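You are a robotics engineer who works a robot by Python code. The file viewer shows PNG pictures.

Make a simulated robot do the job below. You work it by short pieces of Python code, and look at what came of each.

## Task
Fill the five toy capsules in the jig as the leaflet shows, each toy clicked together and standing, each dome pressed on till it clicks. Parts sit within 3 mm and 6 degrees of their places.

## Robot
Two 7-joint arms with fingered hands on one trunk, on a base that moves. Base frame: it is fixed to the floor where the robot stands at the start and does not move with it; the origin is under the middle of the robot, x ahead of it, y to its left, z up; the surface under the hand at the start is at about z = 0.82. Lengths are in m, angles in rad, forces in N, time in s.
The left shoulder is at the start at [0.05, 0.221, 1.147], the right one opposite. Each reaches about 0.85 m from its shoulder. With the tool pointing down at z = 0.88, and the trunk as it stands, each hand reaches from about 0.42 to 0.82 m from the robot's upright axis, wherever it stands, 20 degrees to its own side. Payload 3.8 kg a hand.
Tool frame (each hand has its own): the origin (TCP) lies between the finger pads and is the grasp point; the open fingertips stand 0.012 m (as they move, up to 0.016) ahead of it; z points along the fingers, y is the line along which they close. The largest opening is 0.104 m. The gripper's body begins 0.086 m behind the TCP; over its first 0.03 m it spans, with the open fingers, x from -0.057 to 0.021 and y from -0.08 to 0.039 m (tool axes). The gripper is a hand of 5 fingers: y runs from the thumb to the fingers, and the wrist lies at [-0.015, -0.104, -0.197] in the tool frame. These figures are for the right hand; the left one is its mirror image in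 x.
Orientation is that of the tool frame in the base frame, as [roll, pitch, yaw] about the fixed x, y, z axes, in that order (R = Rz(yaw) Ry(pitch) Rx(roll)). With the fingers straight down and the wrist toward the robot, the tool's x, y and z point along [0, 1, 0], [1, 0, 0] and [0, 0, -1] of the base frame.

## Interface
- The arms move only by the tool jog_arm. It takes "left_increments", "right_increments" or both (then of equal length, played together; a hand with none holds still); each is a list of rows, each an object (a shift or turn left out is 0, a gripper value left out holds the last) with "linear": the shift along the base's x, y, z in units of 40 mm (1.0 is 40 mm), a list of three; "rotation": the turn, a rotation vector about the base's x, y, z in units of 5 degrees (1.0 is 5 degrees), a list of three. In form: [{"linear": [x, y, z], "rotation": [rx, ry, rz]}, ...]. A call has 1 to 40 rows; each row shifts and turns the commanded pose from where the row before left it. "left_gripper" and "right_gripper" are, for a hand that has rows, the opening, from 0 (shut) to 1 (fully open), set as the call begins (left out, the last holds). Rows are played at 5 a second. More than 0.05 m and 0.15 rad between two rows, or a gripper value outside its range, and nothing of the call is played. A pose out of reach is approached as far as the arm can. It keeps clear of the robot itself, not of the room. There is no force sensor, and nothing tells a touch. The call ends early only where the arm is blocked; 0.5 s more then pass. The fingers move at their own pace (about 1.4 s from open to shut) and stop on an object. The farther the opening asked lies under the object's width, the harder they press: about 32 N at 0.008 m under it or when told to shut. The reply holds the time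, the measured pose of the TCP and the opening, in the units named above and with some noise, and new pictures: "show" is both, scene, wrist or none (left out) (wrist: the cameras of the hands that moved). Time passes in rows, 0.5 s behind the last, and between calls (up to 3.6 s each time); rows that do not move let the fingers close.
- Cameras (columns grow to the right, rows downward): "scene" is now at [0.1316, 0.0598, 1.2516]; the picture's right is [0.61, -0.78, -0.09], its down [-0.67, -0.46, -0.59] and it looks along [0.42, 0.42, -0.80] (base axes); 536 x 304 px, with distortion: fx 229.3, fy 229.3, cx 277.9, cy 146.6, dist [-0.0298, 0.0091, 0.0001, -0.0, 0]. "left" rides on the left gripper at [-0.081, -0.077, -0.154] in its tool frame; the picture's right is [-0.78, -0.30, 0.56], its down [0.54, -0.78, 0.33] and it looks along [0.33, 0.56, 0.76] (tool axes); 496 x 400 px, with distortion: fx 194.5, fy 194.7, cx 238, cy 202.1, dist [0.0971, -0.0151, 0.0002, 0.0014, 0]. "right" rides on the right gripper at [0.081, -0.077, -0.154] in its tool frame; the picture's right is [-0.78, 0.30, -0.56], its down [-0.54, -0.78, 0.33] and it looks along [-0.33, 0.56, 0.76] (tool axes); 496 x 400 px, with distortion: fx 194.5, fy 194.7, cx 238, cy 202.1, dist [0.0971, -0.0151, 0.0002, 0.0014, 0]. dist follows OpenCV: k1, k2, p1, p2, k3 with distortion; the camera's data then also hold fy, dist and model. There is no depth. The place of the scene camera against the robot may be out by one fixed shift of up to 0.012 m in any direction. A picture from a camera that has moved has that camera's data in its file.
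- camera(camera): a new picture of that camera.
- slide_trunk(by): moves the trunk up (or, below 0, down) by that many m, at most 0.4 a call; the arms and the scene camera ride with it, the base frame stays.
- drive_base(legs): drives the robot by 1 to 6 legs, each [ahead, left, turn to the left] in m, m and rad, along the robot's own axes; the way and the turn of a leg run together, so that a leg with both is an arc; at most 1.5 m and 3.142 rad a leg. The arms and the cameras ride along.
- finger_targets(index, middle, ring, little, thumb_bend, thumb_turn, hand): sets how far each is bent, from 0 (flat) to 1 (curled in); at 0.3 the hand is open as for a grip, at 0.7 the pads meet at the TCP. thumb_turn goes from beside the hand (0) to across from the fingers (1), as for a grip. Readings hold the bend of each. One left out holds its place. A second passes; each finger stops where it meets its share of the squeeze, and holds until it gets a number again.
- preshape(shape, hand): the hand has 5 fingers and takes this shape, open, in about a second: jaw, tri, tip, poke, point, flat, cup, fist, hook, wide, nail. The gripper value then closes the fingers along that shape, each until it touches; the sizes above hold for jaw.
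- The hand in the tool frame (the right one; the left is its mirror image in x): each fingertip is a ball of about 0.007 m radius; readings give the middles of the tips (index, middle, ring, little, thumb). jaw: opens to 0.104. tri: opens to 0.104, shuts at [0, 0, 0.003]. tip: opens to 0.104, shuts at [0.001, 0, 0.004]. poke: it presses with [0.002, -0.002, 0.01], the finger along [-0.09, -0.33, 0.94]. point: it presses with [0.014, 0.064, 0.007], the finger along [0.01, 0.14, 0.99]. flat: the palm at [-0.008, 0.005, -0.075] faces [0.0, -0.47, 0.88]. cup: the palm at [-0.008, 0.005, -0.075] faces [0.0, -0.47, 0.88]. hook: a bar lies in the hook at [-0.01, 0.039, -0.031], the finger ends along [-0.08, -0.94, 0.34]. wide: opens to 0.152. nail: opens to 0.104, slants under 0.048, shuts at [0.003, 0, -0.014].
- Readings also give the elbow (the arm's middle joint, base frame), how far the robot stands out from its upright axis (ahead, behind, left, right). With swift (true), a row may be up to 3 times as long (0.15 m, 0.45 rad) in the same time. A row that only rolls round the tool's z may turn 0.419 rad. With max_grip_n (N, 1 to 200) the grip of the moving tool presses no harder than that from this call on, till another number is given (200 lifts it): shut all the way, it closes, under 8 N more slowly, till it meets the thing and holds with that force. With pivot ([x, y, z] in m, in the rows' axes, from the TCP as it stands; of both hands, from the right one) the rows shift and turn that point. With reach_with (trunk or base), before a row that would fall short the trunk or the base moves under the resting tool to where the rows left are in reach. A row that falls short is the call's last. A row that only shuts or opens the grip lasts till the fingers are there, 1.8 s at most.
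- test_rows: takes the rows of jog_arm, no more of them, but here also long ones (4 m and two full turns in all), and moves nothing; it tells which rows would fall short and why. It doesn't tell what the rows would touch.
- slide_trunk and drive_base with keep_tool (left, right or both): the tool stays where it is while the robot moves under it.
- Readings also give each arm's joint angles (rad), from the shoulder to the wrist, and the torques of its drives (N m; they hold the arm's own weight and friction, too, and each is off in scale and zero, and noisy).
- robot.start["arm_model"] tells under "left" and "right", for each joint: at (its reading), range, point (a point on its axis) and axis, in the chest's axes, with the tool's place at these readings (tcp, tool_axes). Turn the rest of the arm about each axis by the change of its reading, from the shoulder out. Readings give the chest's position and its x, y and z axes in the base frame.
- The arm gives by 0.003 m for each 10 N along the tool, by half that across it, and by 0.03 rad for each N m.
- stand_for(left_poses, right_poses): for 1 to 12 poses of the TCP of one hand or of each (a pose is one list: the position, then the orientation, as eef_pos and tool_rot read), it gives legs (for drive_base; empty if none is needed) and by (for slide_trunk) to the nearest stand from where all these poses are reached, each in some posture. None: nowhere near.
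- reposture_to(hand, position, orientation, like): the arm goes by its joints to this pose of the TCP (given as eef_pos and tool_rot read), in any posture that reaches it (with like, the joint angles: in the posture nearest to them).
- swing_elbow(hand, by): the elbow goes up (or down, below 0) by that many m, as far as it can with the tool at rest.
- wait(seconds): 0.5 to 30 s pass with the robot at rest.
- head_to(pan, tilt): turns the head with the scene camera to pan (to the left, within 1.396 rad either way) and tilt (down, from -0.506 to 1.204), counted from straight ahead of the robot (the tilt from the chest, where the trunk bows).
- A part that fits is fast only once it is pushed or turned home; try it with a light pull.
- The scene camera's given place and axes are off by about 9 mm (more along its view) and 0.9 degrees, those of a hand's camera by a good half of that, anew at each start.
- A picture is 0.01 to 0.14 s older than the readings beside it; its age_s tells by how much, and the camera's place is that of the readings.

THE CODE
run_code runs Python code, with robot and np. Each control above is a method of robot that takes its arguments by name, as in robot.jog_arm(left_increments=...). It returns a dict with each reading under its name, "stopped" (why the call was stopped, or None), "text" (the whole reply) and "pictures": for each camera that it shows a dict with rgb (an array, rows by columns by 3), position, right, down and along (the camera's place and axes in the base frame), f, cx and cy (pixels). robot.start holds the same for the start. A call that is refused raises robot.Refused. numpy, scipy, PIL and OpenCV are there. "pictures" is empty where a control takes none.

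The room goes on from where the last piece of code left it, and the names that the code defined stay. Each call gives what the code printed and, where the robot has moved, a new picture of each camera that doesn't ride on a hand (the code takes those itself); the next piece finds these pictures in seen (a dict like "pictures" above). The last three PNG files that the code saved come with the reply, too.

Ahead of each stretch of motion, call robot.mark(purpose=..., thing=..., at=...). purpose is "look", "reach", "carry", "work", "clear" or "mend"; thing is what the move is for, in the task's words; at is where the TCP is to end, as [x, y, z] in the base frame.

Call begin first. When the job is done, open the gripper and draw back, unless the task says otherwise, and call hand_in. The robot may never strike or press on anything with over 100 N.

Request:
begin()

```text
The code runs in /workdir/runs/start0.
time_s: 0.0
left_eef_pos: [0.3531, 0.4803, 1.0716]
left_tool_rot: [-3.14, 0.001, 1.572]
left_grip_width: 0.1036
left_shape: jaw
left_bend: [0.3, 0.3, 0.3, 0.3, 0.3, 0.97]
left_fingertips: [[-0.0063, 0.0581, 0.0031], [0.0109, 0.0584, 0.0045], [0.0284, 0.0602, -0.0001], [0.0431, 0.0569, -0.0197], [0.0005, -0.0588, 0.0018]]
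left_joint angles: [-0.124, 1.037, 1.061, 2.107, 1.333, -1.798, 0.059]
left_joint torques: [3.09, 11.37, 5.89, 0.32, -0.03, 0.57, 0.01]
left_elbow: [0.0301, 0.4857, 1.0187]
right_eef_pos: [0.5971, 0.0228, 1.1271]
right_tool_rot: [-3.14, 0.0, 1.571]
right_grip_width: 0.1036
right_shape: jaw
right_bend: [0.3, 0.3, 0.3, 0.3, 0.3, 0.97]
right_fingertips: [[0.0061, 0.0576, 0.0031], [-0.0103, 0.0584, 0.0036], [-0.0278, 0.058, -0.0003], [-0.0434, 0.0574, -0.0193], [0.0003, -0.0594, 0.002]]
right_joint angles: [1.847, 0.204, -1.215, 1.307, -2.115, 1.649, -2.15]
right_joint torques: [15.21, 1.79, 5.35, 0.89, -0.76, -0.4, 0.04]
right_elbow: [0.3376, -0.2504, 1.1983]
trunk travel left (down, up): [-0.225, 0.231]
robot x, y, heading: [-0.0004, -0.0011, 0.0]
stands out: [0.673, 0.316, 0.545, 0.328]
chest position: [0.0106, -0.0009, 1.1533]
chest axes: [[0.99, 0.0, -0.1411], [0.0, 1.0, -0.0001], [0.1411, 0.0001, 0.99]]
head pan, tilt: [0.67, 0.827]
at 0 s; pictures: scene
```

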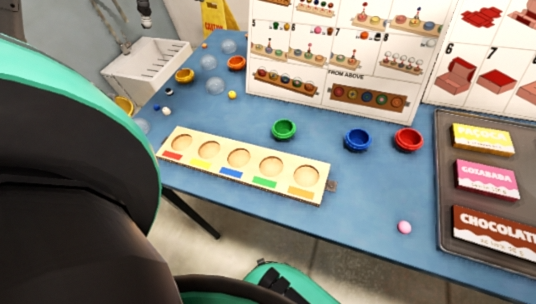

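```python
from PIL import Image
import cv2
print(robot.start.keys())
for k,v in robot.start.items():
    if k!='pictures': print(k, v)
def save(p,name,s=2,crop=None):
    im=Image.fromarray(np.asarray(p['rgb']).astype(np.uint8))
    if crop: im=im.crop(crop)
    im=im.resize((int(im.width*s),int(im.height*s)),Image.LANCZOS); im.save(name)
P={}
for c in ['scene','left','right']:
    r=robot.camera(camera=c)
    P[c]=r['pictures'][c]
    print({k:v for k,v in P[c].items() if k!='rgb'})
    save(P[c],c+'.png',3 if c=='scene' else 2.5)
```

```text
dict_keys(['stopped', 'text', 'time_s', 'left_eef_pos', 'left_tool_rot', 'left_grip_width', 'left_shape', 'left_bend', 'left_fingertips', 'left_joint angles', 'left_joint torques', 'left_elbow', 'right_eef_pos', 'right_tool_rot', 'right_grip_width', 'right_shape', 'right_bend', 'right_fingertips', 'right_joint angles', 'right_joint torques', 'right_elbow', 'trunk travel left (down, up)', 'robot x, y, heading', 'stands out', 'chest position', 'chest axes', 'head pan, tilt', 'pictures', 'arm_model'])
stopped None
text time_s: 0.0
left_eef_pos: [0.3531, 0.4803, 1.0716]
left_tool_rot: [-3.14, 0.001, 1.572]
left_grip_width: 0.1036
left_shape: jaw
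left_bend: [0.3, 0.3, 0.3, 0.3, 0.3, 0.97]
left_fingertips: [[-0.0063, 0.0581, 0.0031], [0.0109, 0.0584, 0.0045], [0.0284, 0.0602, -0.0001], [0.0431, 0.0569, -0.0197], [0.0005, -0.0588, 0.0018]]
left_joint angles: [-0.124, 1.037, 1.061, 2.107, 1.333, -1.798, 0.059]
left_joint torques: [3.09, 11.37, 5.89, 0.32, -0.03, 0.57, 0.01]
left_elbow: [0.0301, 0.4857, 1.0187]
right_eef_pos: [0.5971, 0.0228, 1.1271]
right_tool_rot: [-3.14, 0.0, 1.571]
right_grip_width: 0.1036
right_shape: jaw
right_bend: [0.3, 0.3, 0.3, 0.3, 0.3, 0.97]
right_fingertips: [[0.0061, 0.0576, 0.0031], [-0.0103, 0.0584, 0.0036], [-0.0278, 0.058, -0.0003], [-0.0434, 0.0574, -0.0193], [0.0003, -0.0594, 0.002]]
right_joint angles: [1.847, 0.204, -1.215, 1.307, -2.115, 1.649, -2.15]
right_joint torques: [15.21, 1.79, 5.35, 0.89, -0.76, -0.4, 0.04]
right_elbow: [0.3376, -0.2504, 1.1983]
trunk travel left (down, up): [-0.225, 0.231]
robot x, y, heading: [-0.0004, -0.0011, 0.0]
stands out: [0.673, 0.316, 0.545, 0.328]
chest position: [0.0106, -0.0009, 1.1533]
chest axes: [[0.99, 0.0, -0.1411], [0.0, 1.0, -0.0001], [0.1411, 0.0001, 0.99]]
head pan, tilt: [0.67, 0.827]
time_s 0.0
left_eef_pos [0.3531, 0.4803, 1.0716]
left_tool_rot [-3.14, 0.001, 1.572]
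left_grip_width 0.1036
left_shape jaw
left_bend [0.3, 0.3, 0.3, 0.3, 0.3, 0.97]
left_fingertips [[-0.0063, 0.0581, 0.0031], [0.0109, 0.0584, 0.0045], [0.0284, 0.0602, -0.0001], [0.0431, 0.0569, -0.0197], [0.0005, -0.0588, 0.0018]]
left_joint angles [-0.124, 1.037, 1.061, 2.107, 1.333, -1.798, 0.059]
left_joint torques [3.09, 11.37, 5.89, 0.32, -0.03, 0.57, 0.01]
left_elbow [0.0301, 0.4857, 1.0187]
right_eef_pos [0.5971, 0.0228, 1.1271]
right_tool_rot [-3.14, 0.0, 1.571]
right_grip_width 0.1036
right_shape jaw
right_bend [0.3, 0.3, 0.3, 0.3, 0.3, 0.97]
right_fingertips [[0.0061, 0.0576, 0.0031], [-0.0103, 0.0584, 0.0036], [-0.0278, 0.058, -0.0003], [-0.0434, 0.0574, -0.0193], [0.0003, -0.0594, 0.002]]
right_joint angles [1.847, 0.204, -1.215, 1.307, -2.115, 1.649, -2.15]
right_joint torques [15.21, 1.79, 5.35, 0.89, -0.76, -0.4, 0.04]
right_elbow [0.3376, -0.2504, 1.1983]
trunk travel left (down, up) [-0.225, 0.231]
robot x, y, heading [-0.0004, -0.0011, 0.0]
stands out [0.673, 0.316, 0.545, 0.328]
chest position [0.0106, -0.0009, 1.1533]
chest axes [[0.99, 0.0, -0.1411], [0.0, 1.0, -0.0001], [0.1411, 0.0001, 0.99]]
head pan, tilt [0.67, 0.827]
arm_model {'left': {'at': [-0.12339, 1.03725, 1.06151, 2.10626, 1.33378, -1.79717, 0.05864], 'range': [[-1.15192, 2.96706], [-0.40143, 2.56563], [-2.56563, 2.56563], [0.03491, 2.51327], [-2.86234, 2.86234], [-2.00713, 2.00713], [-3.00197, 3.00197]], 'point': [[0.0397, 0.1519, 0.0002], [0.0397, 0.2209, 0.0003], [0.0342, 0.2964, -0.0439], [0.0385, 0.4855, -0.1268], [0.101, 0.5081, -0.0403], [0.2186, 0.4953, 0.1487], [0.2576, 0.4952, 0.1099]], 'axis': [[0.0, -1.0, -0.0001], [0.9924, 0.0, -0.1228], [0.0625, -0.8611, 0.5046], [0.8149, -0.2479, -0.5239], [-0.5274, 0.0575, -0.8476], [-0.0422, -0.9982, -0.0415], [-0.7085, 0.0006, 0.7057]],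 'slides': [False, False, False, False, False, False, False], 'tcp': [0.3498, 0.4802, -0.0318], 'tool_axes': [[0.0008, 1.0, -0.0001], [0.99, -0.0008, 0.1411], [0.1411, -0.0002, -0.99]]}, 'right': {'at': [1.84621, 0.20438, -1.21545, 1.30812, -2.11604, 1.64951, -2.15112], 'range': [[-1.15192, 2.96706], [-0.40143, 2.56563], [-2.56563, 2.56563], [0.03491, 2.51327], [-2.86234, 2.86234], [-2.00713, 2.00713], [-3.00197, 3.00197]], 'point': [[0.0397, -0.1522, 0.0002], [0.0397, -0.2213, 0.0002], [0.1223, -0.239, 0.0235], [0.3175, -0.2534, 0.0894], [0.3784, -0.1787, 0.1405], [0.452, 0.0072, 0.2393], [0.4909, 0.0073, 0.2004]], 'axis': [[0.0, -1.0, -0.0001], [0.2722, 0.0001, -0.9623], [0.9422, -0.203, 0.2665], [-0.3231, -0.3408, 0.8829], [0.3301, 0.8338, 0.4426], [-0.5908, 0.5482, -0.592], [0.7079, 0.0003, -0.7063]], 'slides': [False, False, False, False, False, False, False], 'tcp': [0.5831, 0.0223, 0.0586], 'tool_axes': [[-0.0002, 1.0, 0.0001], [0.9901, 0.0002, 0.1403], [0.1403, 0.0002, -0.9901]]}}
{'position': array([0.1316, 0.0598, 1.2516]), 'right': array([ 0.6144, -0.7842, -0.0874]), 'down': array([-0.667 , -0.457 , -0.5884]), 'along': array([ 0.4215,  0.4198, -0.8038]), 'f': 229.3, 'cx': 277.9, 'cy': 146.6, 'fy': 229.3, 'dist': array([-0.0298,  0.0091,  0.0001, -0.    ,  0.    ]), 'model': 'radial', 'age_s': 0.122}
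{'position': array([0.2767, 0.4017, 1.2254]), 'right': array([-0.2962, -0.7754, -0.5576]), 'down': array([-0.7768,  0.5354, -0.3319]), 'along': array([ 0.5558,  0.3347, -0.761 ]), 'f': 194.5, 'cx': 238.0, 'cy': 202.1, 'fy': 194.7, 'dist': array([ 0.0971, -0.0151,  0.0002,  0.0014,  0.    ]), 'model': 'radial', 'age_s': 0.134}
{'position': array([0.5208, 0.104 , 1.2812]), 'right': array([ 0.2965, -0.7757,  0.5571]), 'down': array([-0.7764, -0.5354, -0.3322]), 'along': array([ 0.556 , -0.3341, -0.761 ]), 'f': 194.5, 'cx': 238.0, 'cy': 202.1, 'fy': 194.7, 'dist': array([ 0.0971, -0.0151,  0.0002,  0.0014,  0.    ]), 'model': 'radial', 'age_s': 0.126}
at 0 s; pictures: scene.png, left.png, right.png
```

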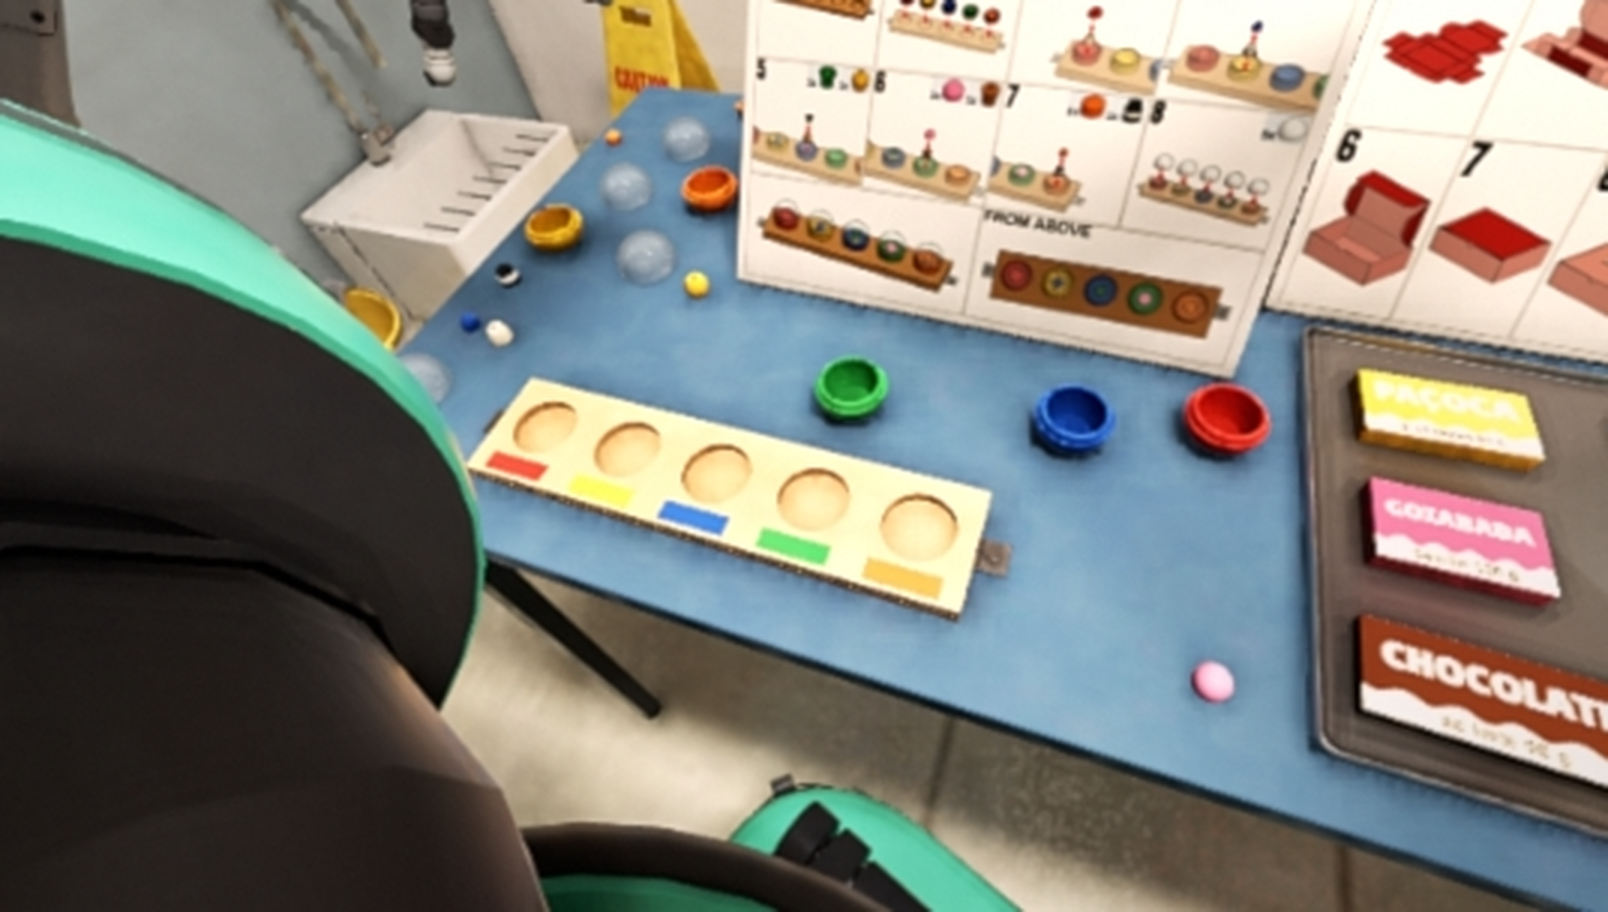

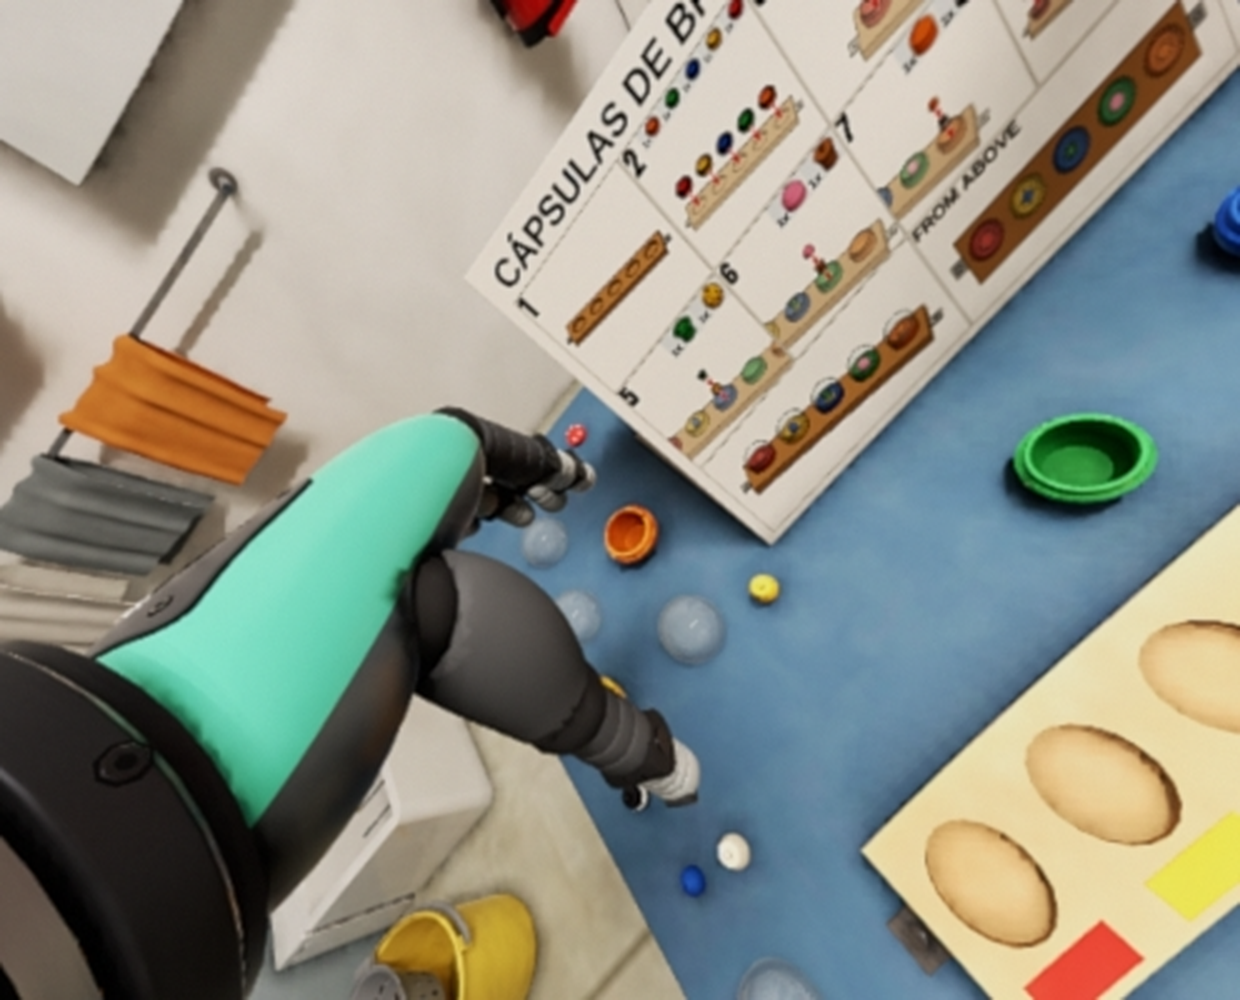

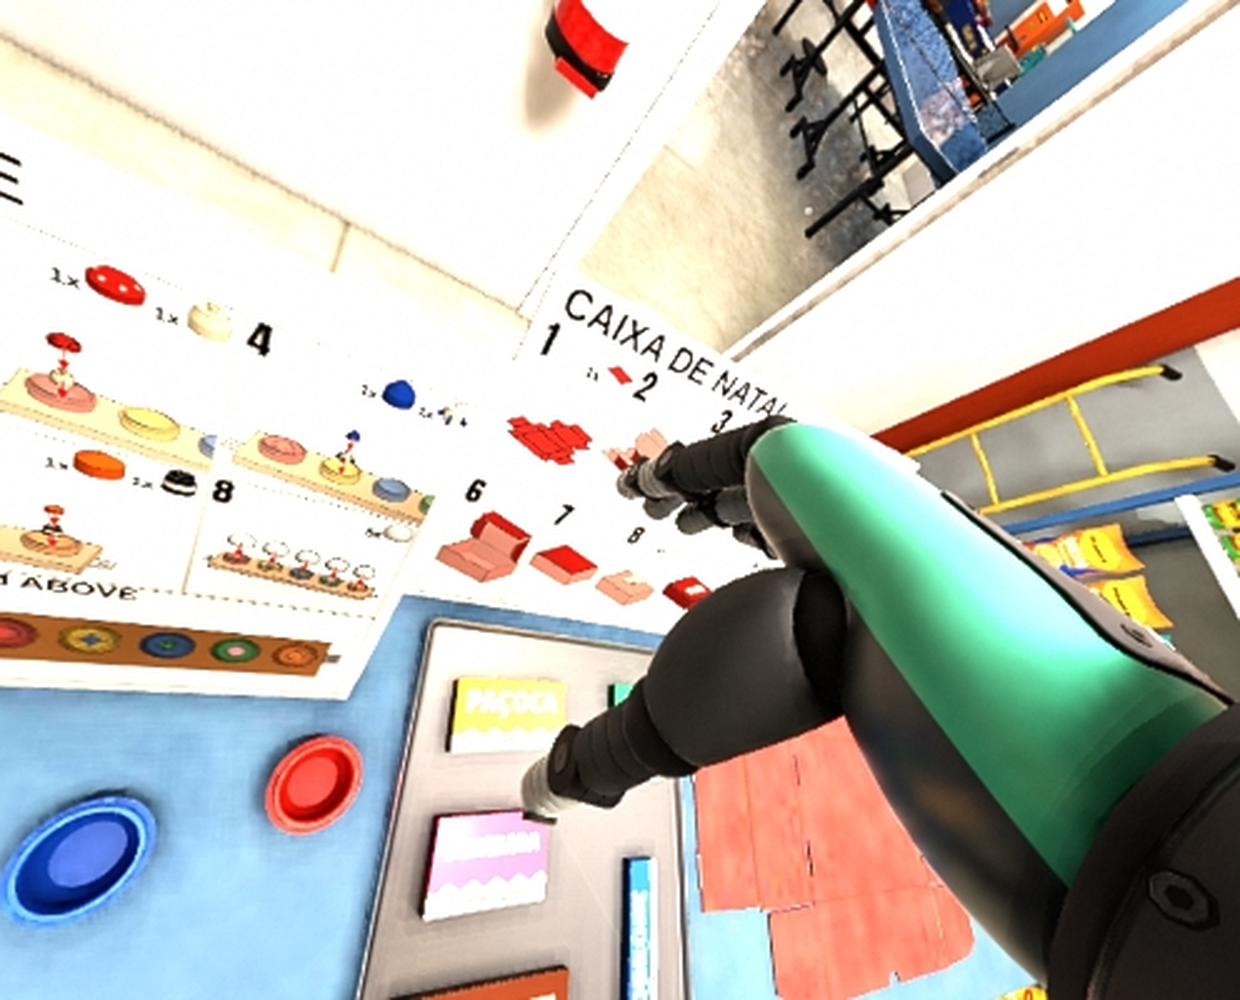

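```python
def K(p): return np.array([[p['f'],0,p['cx']],[0,p.get('fy',p['f']),p['cy']],[0,0,1.]])
def Rm(p): return np.array([p['right'],p['down'],p['along']],float)
def ray(p,uv):
    uv=np.array(uv,float).reshape(-1,1,2)
    n=cv2.undistortPointsIter(uv,K(p),np.array(p['dist'],float),None,None,(3,100,1e-9)).reshape(-1,2)
    d=np.c_[n,np.ones(len(n))]@Rm(p)
    return d/np.linalg.norm(d,axis=1,keepdims=True)
def onz(p,uv,z=0.82):
    d=ray(p,uv); o=np.array(p['position'])
    return (o+d*((z-o[2])/d[:,2])[:,None]).squeeze()
def proj(p,X):
    X=np.array(X,float).reshape(-1,3)
    c=(X-np.array(p['position']))@Rm(p).T
    uv,_=cv2.projectPoints(c,np.zeros(3),np.zeros(3),K(p),np.array(p['dist'],float))
    return uv.reshape(-1,2).squeeze()
def tri(obs):
    A=np.zeros((3,3));b=np.zeros(3)
    for p,uv in obs:
        d=ray(p,uv)[0];M=np.eye(3)-np.outer(d,d);A+=M;b+=M@np.array(p['position'])
    X=np.linalg.solve(A,b)
    return X,[np.round(proj(p,X)-np.array(uv),1) for p,uv in obs]
np.set_printoptions(precision=4,suppress=True,linewidth=150)
S=P['scene']
pts={'h1':(545,427),'h2':(628,449),'h3':(716,473),'h4':(813,499),'h5':(918,527),'green':(851,385),'blue':(1074,417),'red':(1227,415),'pink':(1213,681),'ycup':(554,226),'ocup':(709,187),'yel':(696,284),'white':(499,332),'bluet':(469,322),'bw':(507,274),'d1':(646,256),'d2':(626,186),'d3':(686,139),'d4':(420,380),'or':(613,136),'lc':(739,279),'rc':(1236,373),'tc':(643,90),'te':(1600,907),'te2':(490,557)}
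for k,v in pts.items(): print(k,onz(S,(np.array(v)+.5)/3-.5,0.83))
f=lambda v,s:(np.array(v)+.5)/s-.5
print(tri([(S,f((696,284),3)),(P['left'],f((763,588),2.5))]))
print(tri([(S,f((499,332),3)),(P['left'],f((733,851),2.5))]))
print(tri([(S,f((739,279),3)),(P['left'],f((771,546),2.5))]))
print(tri([(S,f((532,377),3)),(P['left'],f((862,851),2.5))]))
print(tri([(S,f((1236,373),3)),(P['right'],f((347,698),2.5))]))
print(tri([(S,f((1227,412),3)),(P['right'],f((313,782),2.5))]))
```

```text
h1 [0.2293 0.4848 0.83  ]
h2 [0.2544 0.4094 0.83  ]
h3 [0.2784 0.3355 0.83  ]
h4 [0.3029 0.2609 0.83  ]
h5 [0.3273 0.1867 0.83  ]
green [0.4042 0.3035 0.83  ]
blue [0.4731 0.1437 0.83  ]
red [0.5372 0.0526 0.83  ]
pink [ 0.3415 -0.0109  0.83  ]
ycup [0.4056 0.7008 0.83  ]
ocup [0.5431 0.6026 0.83  ]
yel [0.4226 0.5016 0.83  ]
white [0.2743 0.6148 0.83  ]
bluet [0.2658 0.6525 0.83  ]
bw [0.3291 0.6793 0.83  ]
d1 [0.425  0.5752 0.83  ]
d2 [0.4964 0.687  0.83  ]
d3 [0.5994 0.6963 0.83  ]
d4 [0.1962 0.6264 0.83  ]
or [0.5593 0.7828 0.83  ]
lc [0.45   0.4711 0.83  ]
rc [0.5813 0.0616 0.83  ]
tc [0.6556 0.8348 0.83  ]
te [ 0.3433 -0.1945  0.83  ]
te2 [0.1305 0.4217 0.83  ]
(array([0.3926, 0.4579, 0.8718]), [array([-0.3,  0.2]), array([-0.1, -0.6])])
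(array([0.2601, 0.5527, 0.8763]), [array([ 0.7, -0.2]), array([0.1, 1.5])])
(array([0.4216, 0.4384, 0.8636]), [array([-0.8,  0.6]), array([-0.3, -1.4])])
(array([0.2439, 0.4822, 0.8801]), [array([ 0.8, -0.2]), array([0.3, 1.8])])
(array([0.5616, 0.0543, 0.8505]), [array([3.7, 0.8]), array([-4.3, -0.9])])
(array([0.5108, 0.0467, 0.8624]), [array([4. , 0.9]), array([-5. , -0.8])])
at 0 s; pictures: none, as the robot has not moved
```

```python
def avg(c,n=4):
    ps=[robot.camera(camera=c)['pictures'][c] for i in range(n)]
    p=dict(ps[-1]); p['rgb']=np.mean([q['rgb'].astype(float) for q in ps],0)
    for k in ['position','right','down','along']:
        p[k]=np.mean([q[k] for q in ps],0)
    return p
P0={c:avg(c,6) for c in ['scene','left','right']}
robot.mark(purpose='look',thing='leaflet',at=[0.3531, 0.4803, 1.0716])
r=robot.head_to(pan=0.55,tilt=0.45)
print(r['text'])
S1=avg('scene',6)
save(S1,'scene.png',3)
```

```text
time_s: 1.2
left_eef_pos: [0.3531, 0.4803, 1.0716]
left_tool_rot: [-3.14, 0.001, 1.572]
left_grip_width: 0.1036
left_shape: jaw
left_bend: [0.3, 0.3, 0.3, 0.3, 0.3, 0.97]
left_fingertips: [[-0.0063, 0.0581, 0.0031], [0.0109, 0.0584, 0.0045], [0.0284, 0.0602, -0.0001], [0.0431, 0.0569, -0.0197], [0.0005, -0.0588, 0.0018]]
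left_joint angles: [-0.124, 1.037, 1.061, 2.107, 1.333, -1.798, 0.059]
left_joint torques: [3.39, 10.64, 5.56, 0.32, -0.08, 0.58, 0.01]
left_elbow: [0.0301, 0.4857, 1.0187]
right_eef_pos: [0.597, 0.0228, 1.1271]
right_tool_rot: [-3.14, 0.0, 1.571]
right_grip_width: 0.1036
right_shape: jaw
right_bend: [0.3, 0.3, 0.3, 0.3, 0.3, 0.97]
right_fingertips: [[0.0061, 0.0576, 0.0031], [-0.0103, 0.0584, 0.0036], [-0.0278, 0.058, -0.0003], [-0.0434, 0.0574, -0.0193], [0.0003, -0.0594, 0.002]]
right_joint angles: [1.847, 0.204, -1.215, 1.307, -2.115, 1.649, -2.15]
right_joint torques: [15.31, 1.94, 5.43, 1.04, -0.77, -0.34, 0.06]
right_elbow: [0.3376, -0.2504, 1.1983]
trunk travel left (down, up): [-0.225, 0.231]
robot x, y, heading: [-0.0004, -0.0011, 0.0]
stands out: [0.673, 0.316, 0.545, 0.328]
chest position: [0.0106, -0.0009, 1.1533]
chest axes: [[0.99, 0.0, -0.1411], [0.0, 1.0, -0.0001], [0.1411, 0.0001, 0.99]]
head pan, tilt: [0.55, 0.45]
at 1 s; pictures: scene, scene.png
```

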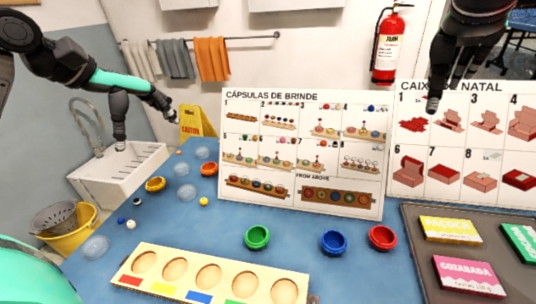

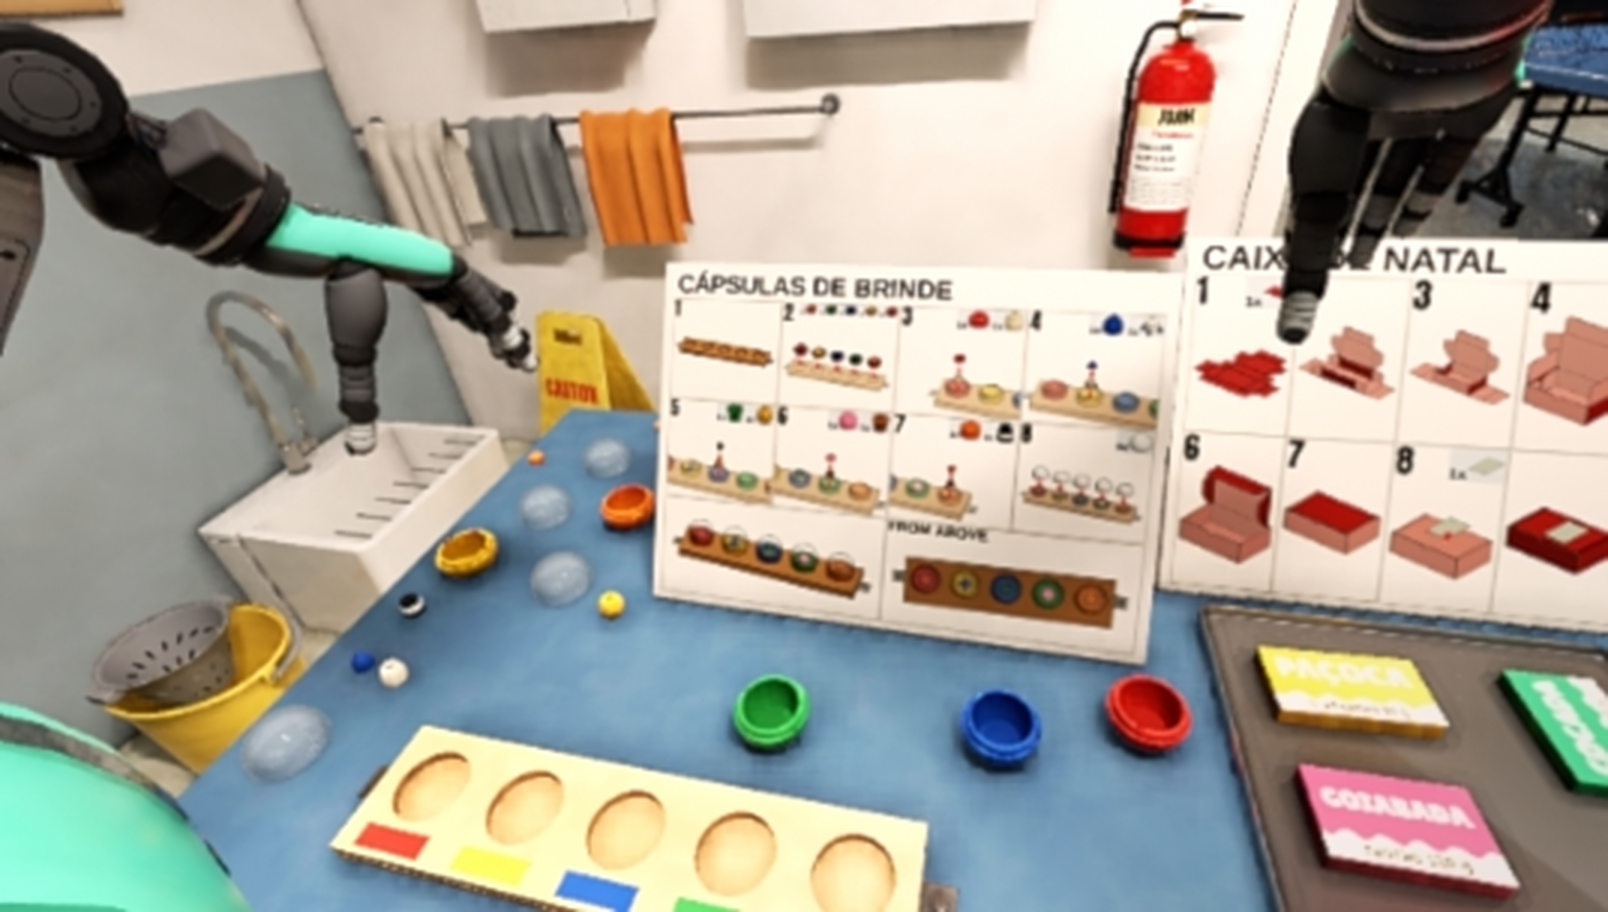

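```python
L0=P0['left'];R0=P0['right'];S0=P0['scene']
bl=tri([(S1,f((654,595),3)),(L0,f((771,546),2.5))]);tl=tri([(S1,f((667,263),3)),(L0,f((465,275),2.5))])
br=tri([(S1,f((1146,661),3)),(R0,f((347,698),2.5))])
print(bl,tl,br)
def warp(p,o,ex,ey,W,H,res):
    xs,ys=np.meshgrid(np.arange(int(W/res))*res,np.arange(int(H/res))*res)
    X=np.array(o)+xs[...,None]*np.array(ex)+ys[...,None]*np.array(ey)
    c=(X.reshape(-1,3)-np.array(p['position']))@Rm(p).T
    x=c[:,0]/c[:,2];y=c[:,1]/c[:,2];r2=x*x+y*y;k1,k2,p1,p2,k3=p['dist']
    g=1+k1*r2+k2*r2*r2
    u=p['f']*(x*g+2*p1*x*y+p2*(r2+2*x*x))+p['cx'];v=p['fy']*(y*g+p1*(r2+2*y*y)+2*p2*x*y)+p['cy']
    bad=(c[:,2]<0.01)|(r2>3.5);u[bad]=-100
    return np.clip(cv2.remap(np.asarray(p['rgb']).astype(np.float32),u.reshape(xs.shape).astype(np.float32),v.reshape(xs.shape).astype(np.float32),cv2.INTER_CUBIC),0,255).astype(np.uint8)
ex=br[0]-bl[0];W=np.linalg.norm(ex);ex/=W;ey=bl[0]-tl[0];H=np.linalg.norm(ey);ey/=H;print(W,H,ex,ey)
for n,p in [('a',L0),('b',R0),('c',S1)]:
    Image.fromarray(warp(p,tl[0],ex,ey,W+.02,H+.01,0.0003)).save(n+'.png')
```

```text
(array([0.4189, 0.4374, 0.8733]), [array([-1.1,  1.1]), array([-0.6, -2. ])]) (array([0.5538, 0.4813, 1.107 ]), [array([-0.5,  3.8]), array([-5.1, -6.3])]) (array([0.5608, 0.056 , 0.8541]), [array([4.2, 0.6]), array([-5.2, -1. ])])
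0.40736939580912 0.2733672853674283 [ 0.3482 -0.9362 -0.0473] [-0.4934 -0.1604 -0.8549]
at 1 s; pictures: a.png, b.png, c.png
```

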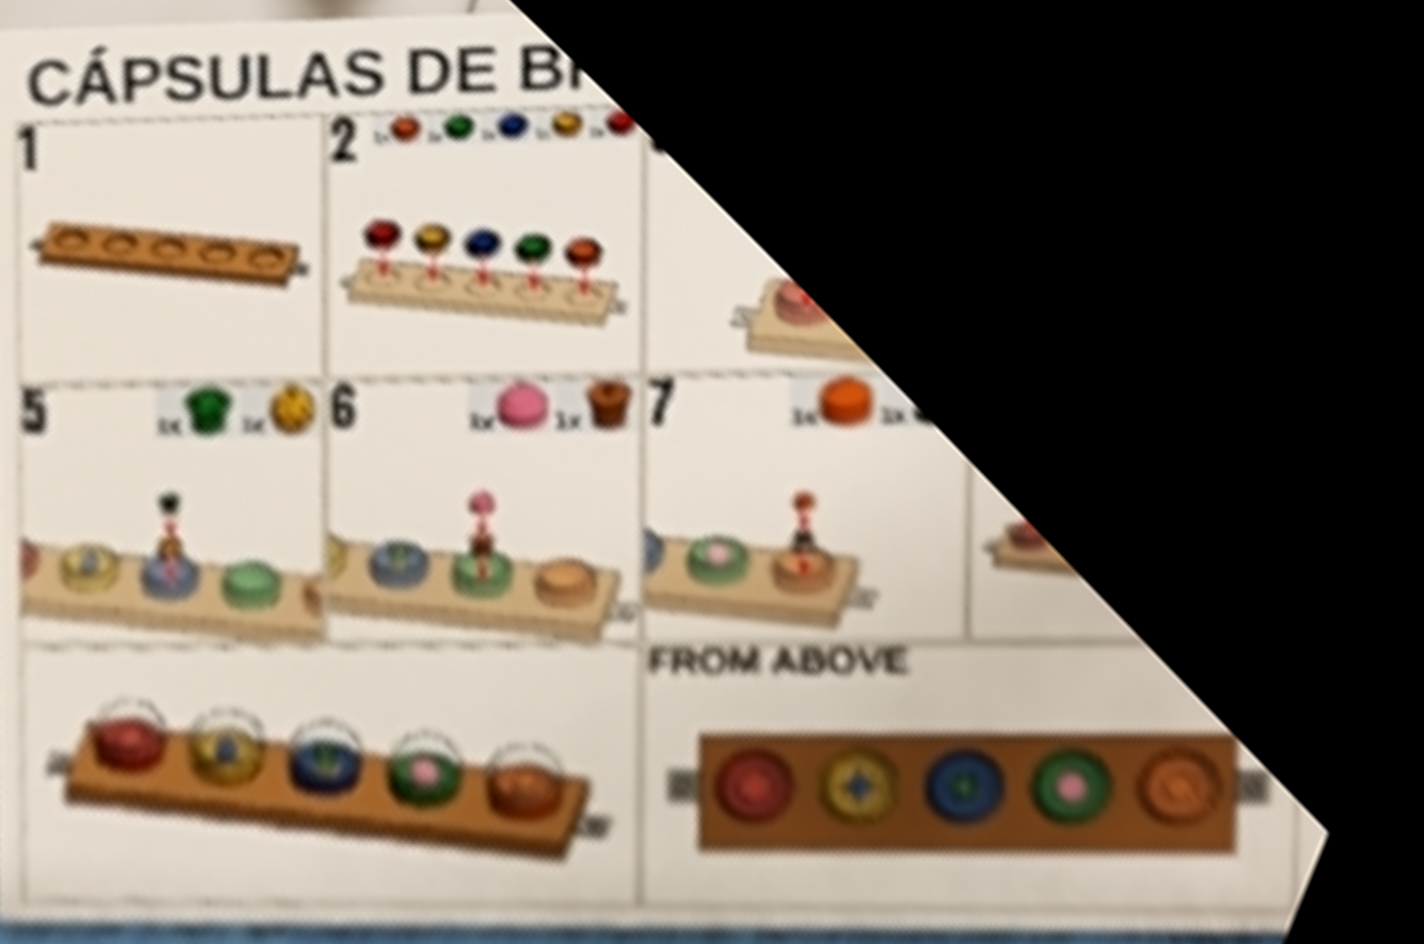

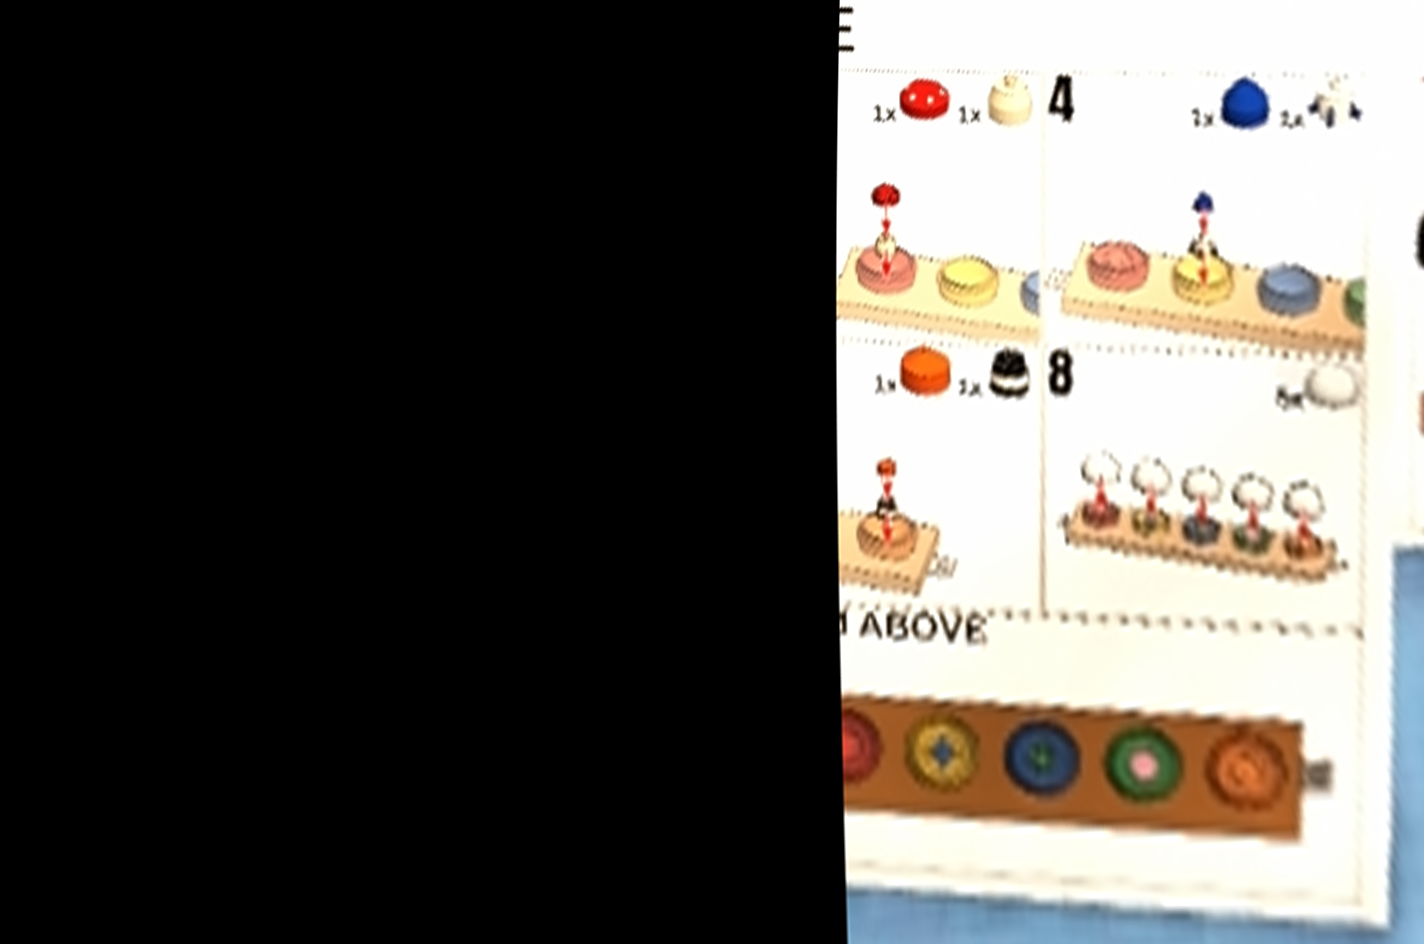

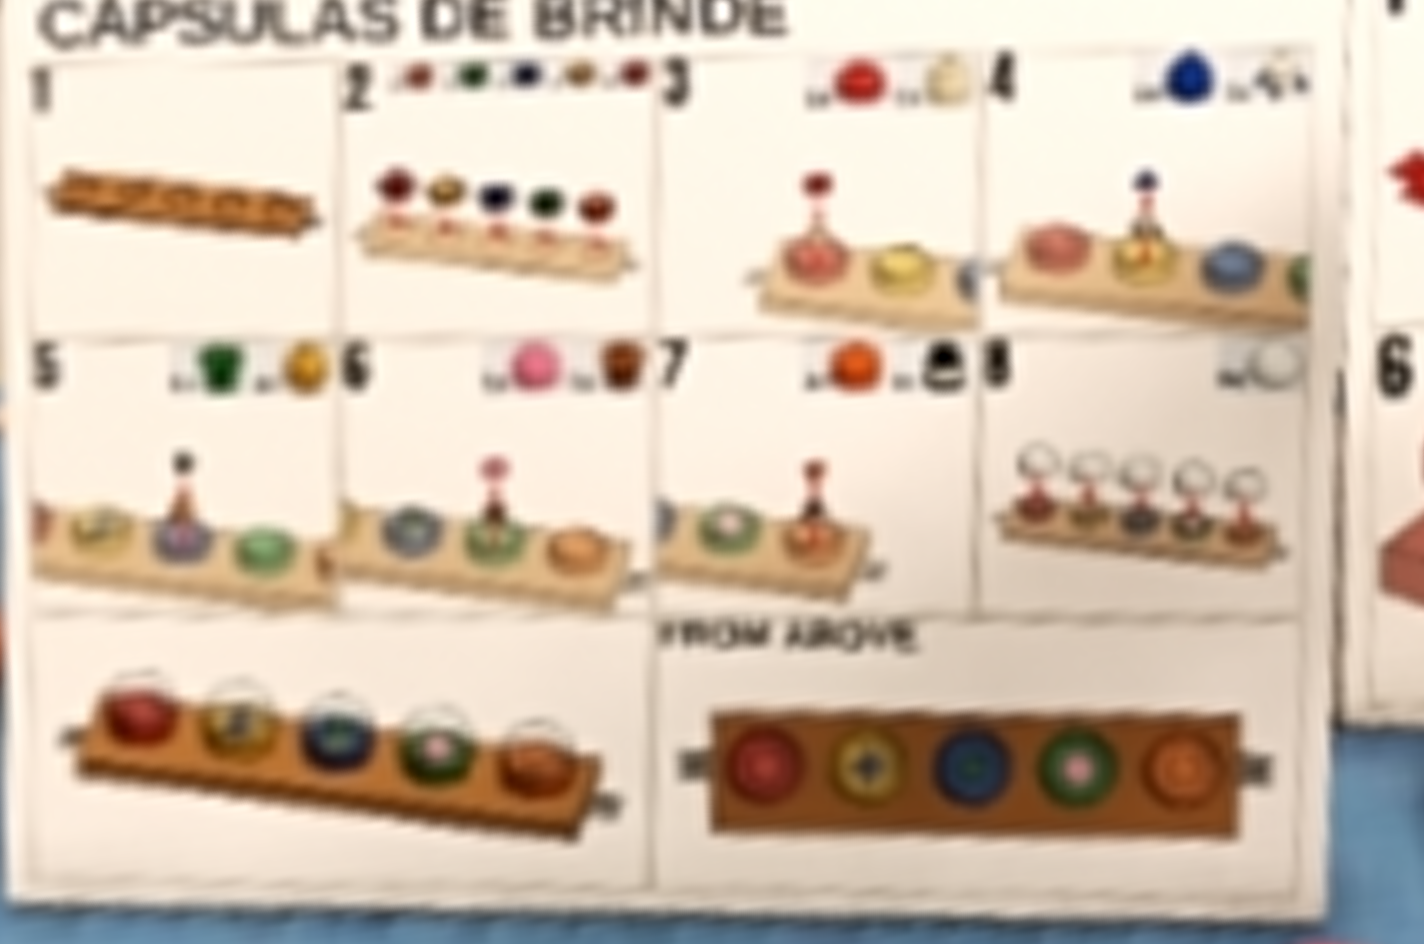

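```python
def top(p,x0,x1,y0,y1,z,res,name=None,grid=0.05):
    im=warp(p,[x1,y1,z],[0,-1,0],[-1,0,0],y1-y0,x1-x0,res).copy()
    if grid:
        for x in np.arange(np.ceil(x0/grid)*grid,x1,grid):
            v=int(round((x1-x)/res)); cv2.line(im,(0,v),(12,v),(255,255,255),1); cv2.putText(im,'%.2f'%x,(14,v+4),0,0.4,(255,255,0),1)
        for y in np.arange(np.ceil(y0/grid)*grid,y1,grid):
            u=int(round((y1-y)/res)); cv2.line(im,(u,0),(u,12),(255,255,255),1); cv2.putText(im,'%.2f'%y,(u-14,24),0,0.4,(255,255,0),1)
    if name: Image.fromarray(im).save(name)
    return im
top(S0,0.05,0.85,-0.3,0.9,0.865,0.0009,'a.png');top(L0,0.05,0.85,-0.3,0.9,0.865,0.0009,'b.png')
save(L0,'c.png',7,(190,140,340,260))
```

```text
at 1 s; pictures: a.png, b.png, c.png
```

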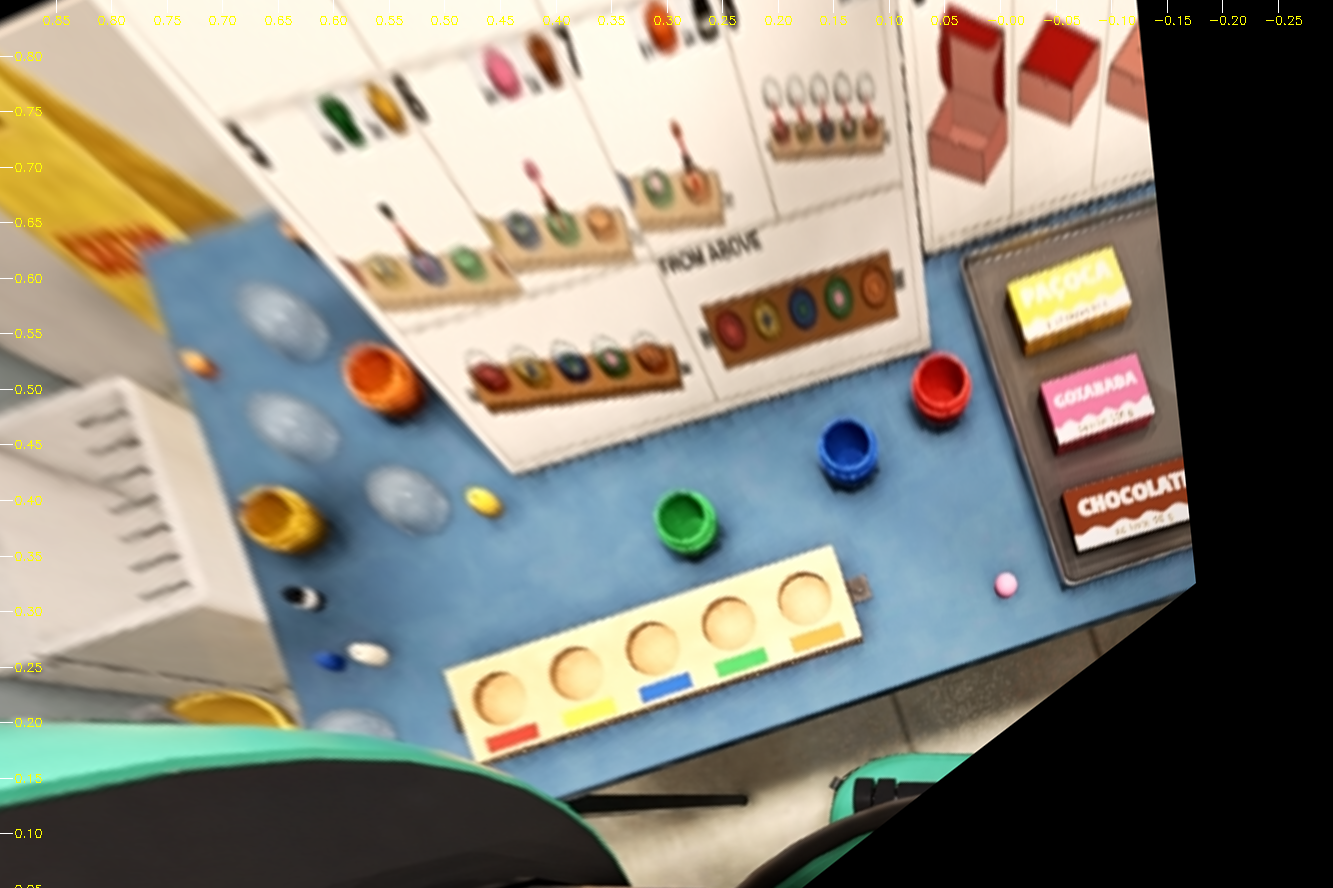

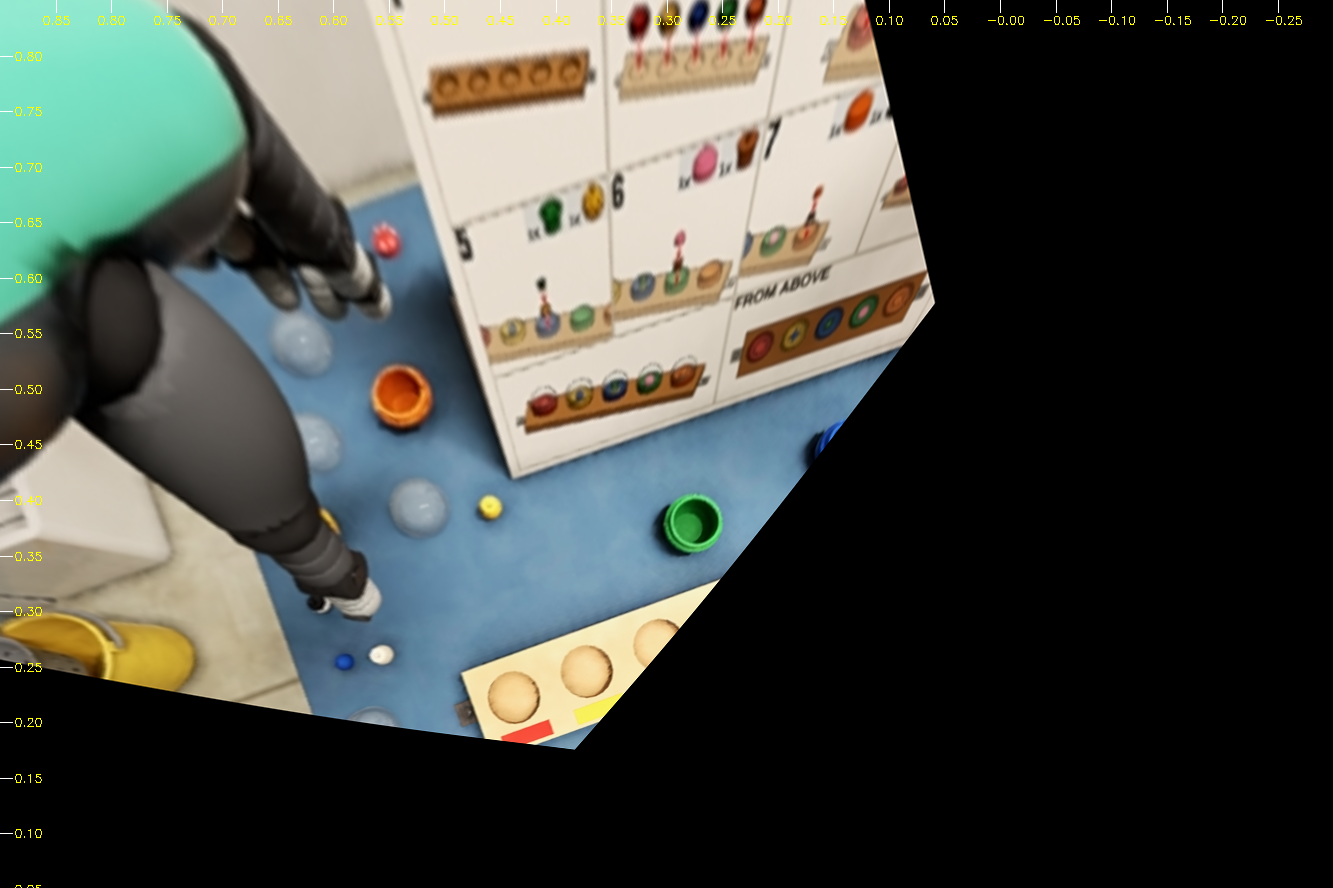

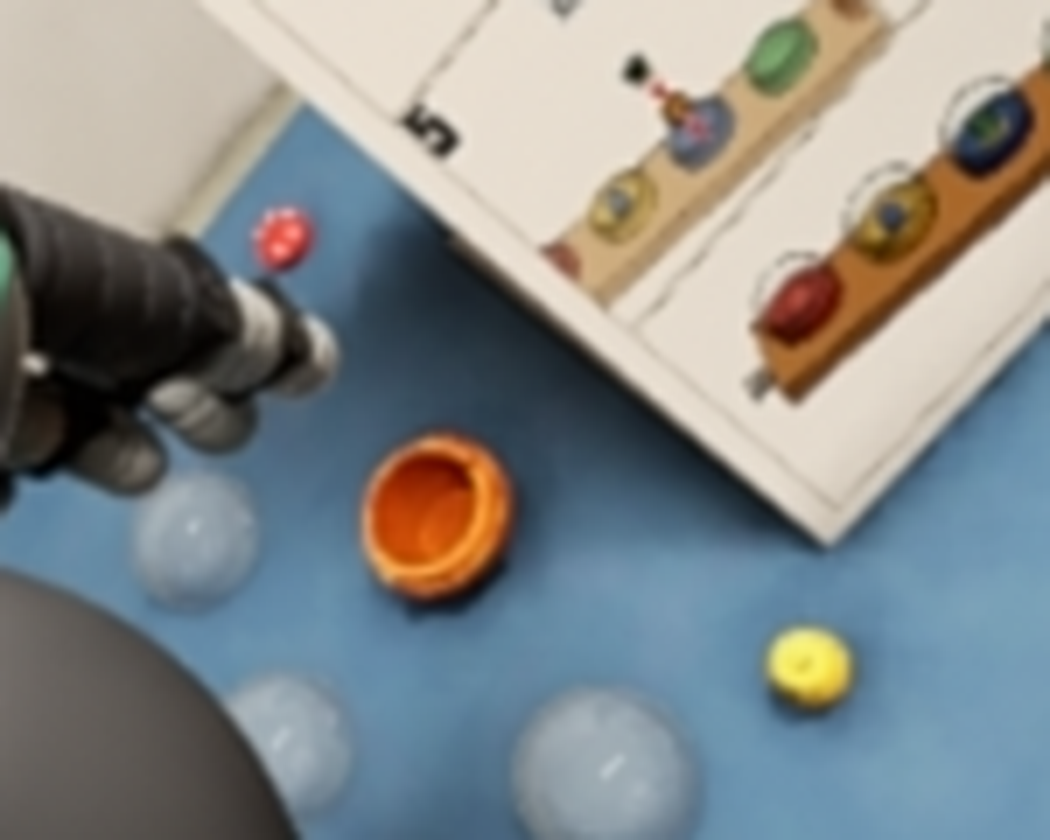

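```python
TH=0.325
U=np.array([np.cos(TH),np.sin(TH),0]);V=np.array([-np.sin(TH),np.cos(TH),0]);Z=np.array([0,0,1.])
def T(X): X=np.array(X,float); return np.stack([X@U,X@V,X@Z],-1)
def B(u,v,z): return u*U+v*V+z*Z
print('leg foot',T(onz(S0,f((655,712),3),0)))
for z in (0.1,0.2,0.3): print('base front',onz(S0,f((830,787),3),z),onz(S0,f((1010,905),3),z))
for k,v in pts.items(): print(k,T(onz(S0,f(v,3),0.87)))
print('bucket',T(onz(S1,f((200,790),3),0.0)),T(onz(S1,f((200,650),3),0.3)))
from scipy.spatial.transform import Rotation as Rot
def eul(Rmat): return Rot.from_matrix(Rmat).as_euler('xyz')
def Rdown(yaw): return Rot.from_euler('xyz',[np.pi,0,np.pi/2+TH+yaw]).as_matrix()
def pose(u,v,z,yaw=0): return list(B(u,v,z))+list(eul(Rdown(yaw)))
print(robot.stand_for(left_poses=[pose(0.355,0.355,0.89),pose(0.355,0.07,0.89),pose(0.77,0.32,0.87),pose(0.72,0.5,0.87),pose(0.36,0.5,0.87)],right_poses=[pose(0.355,0.355,0.89),pose(0.355,0.07,0.89),pose(0.49,-0.1,0.87),pose(0.3,-0.11,0.87)]))
print(robot.stand_for(left_poses=[pose(0.355,0.355,0.89),pose(0.355,0.07,0.89),pose(0.77,0.32,0.87),pose(0.72,0.5,0.87),pose(0.36,0.5,0.87)]))
import inspect
print([m for m in dir(robot) if not m.startswith('_')])
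```

```text
leg foot [0.3137 0.5364 0.    ]
base front [0.2145 0.2622 0.1   ] [ 0.2479 -0.0294  0.1   ]
base front [0.2073 0.2447 0.2   ] [ 0.2378 -0.0217  0.2   ]
base front [0.2001 0.2271 0.3   ] [ 0.2277 -0.0139  0.3   ]
h1 [0.3504 0.3509 0.87  ]
h2 [0.3502 0.2791 0.87  ]
h3 [0.3494 0.2087 0.87  ]
h4 [0.3488 0.1376 0.87  ]
h5 [0.3484 0.067  0.87  ]
green [0.4481 0.1449 0.87  ]
blue [ 0.4609 -0.0121  0.87  ]
red [ 0.4897 -0.1087  0.87  ]
pink [ 0.3034 -0.1066  0.87  ]
ycup [0.5641 0.4852 0.87  ]
ocup [0.6537 0.3612 0.87  ]
yel [0.5211 0.3095 0.87  ]
white [0.4266 0.4495 0.87  ]
bluet [0.4302 0.4842 0.87  ]
bw [0.4923 0.4889 0.87  ]
d1 [0.5445 0.3719 0.87  ]
d2 [0.638  0.4472 0.87  ]
d3 [0.729  0.4254 0.87  ]
d4 [0.363 0.482 0.87 ]
or [0.7196 0.5112 0.87  ]
lc [0.5358 0.2754 0.87  ]
rc [ 0.53   -0.1138  0.87  ]
tc [0.8173 0.528  0.87  ]
te [ 0.2519 -0.2647  0.87  ]
te2 [0.2474 0.3254 0.87  ]
bucket [0.6326 1.5882 0.    ] [0.7632 1.5248 0.3   ]
{'stopped': None, 'text': 'legs: None\nby: None', 'legs': None, 'by': None, 'pictures': {}}
{'stopped': None, 'text': 'legs: [[-0.075, 0.3, 0.0], [0.0, 0.0, -1.047]]\nby: 0.2', 'legs': [[-0.075, 0.3, 0.0], [0.0, 0.0, -1.047]], 'by': 0.2, 'pictures': {}}
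['Refused', 'start']
at 1 s; pictures: scene
```

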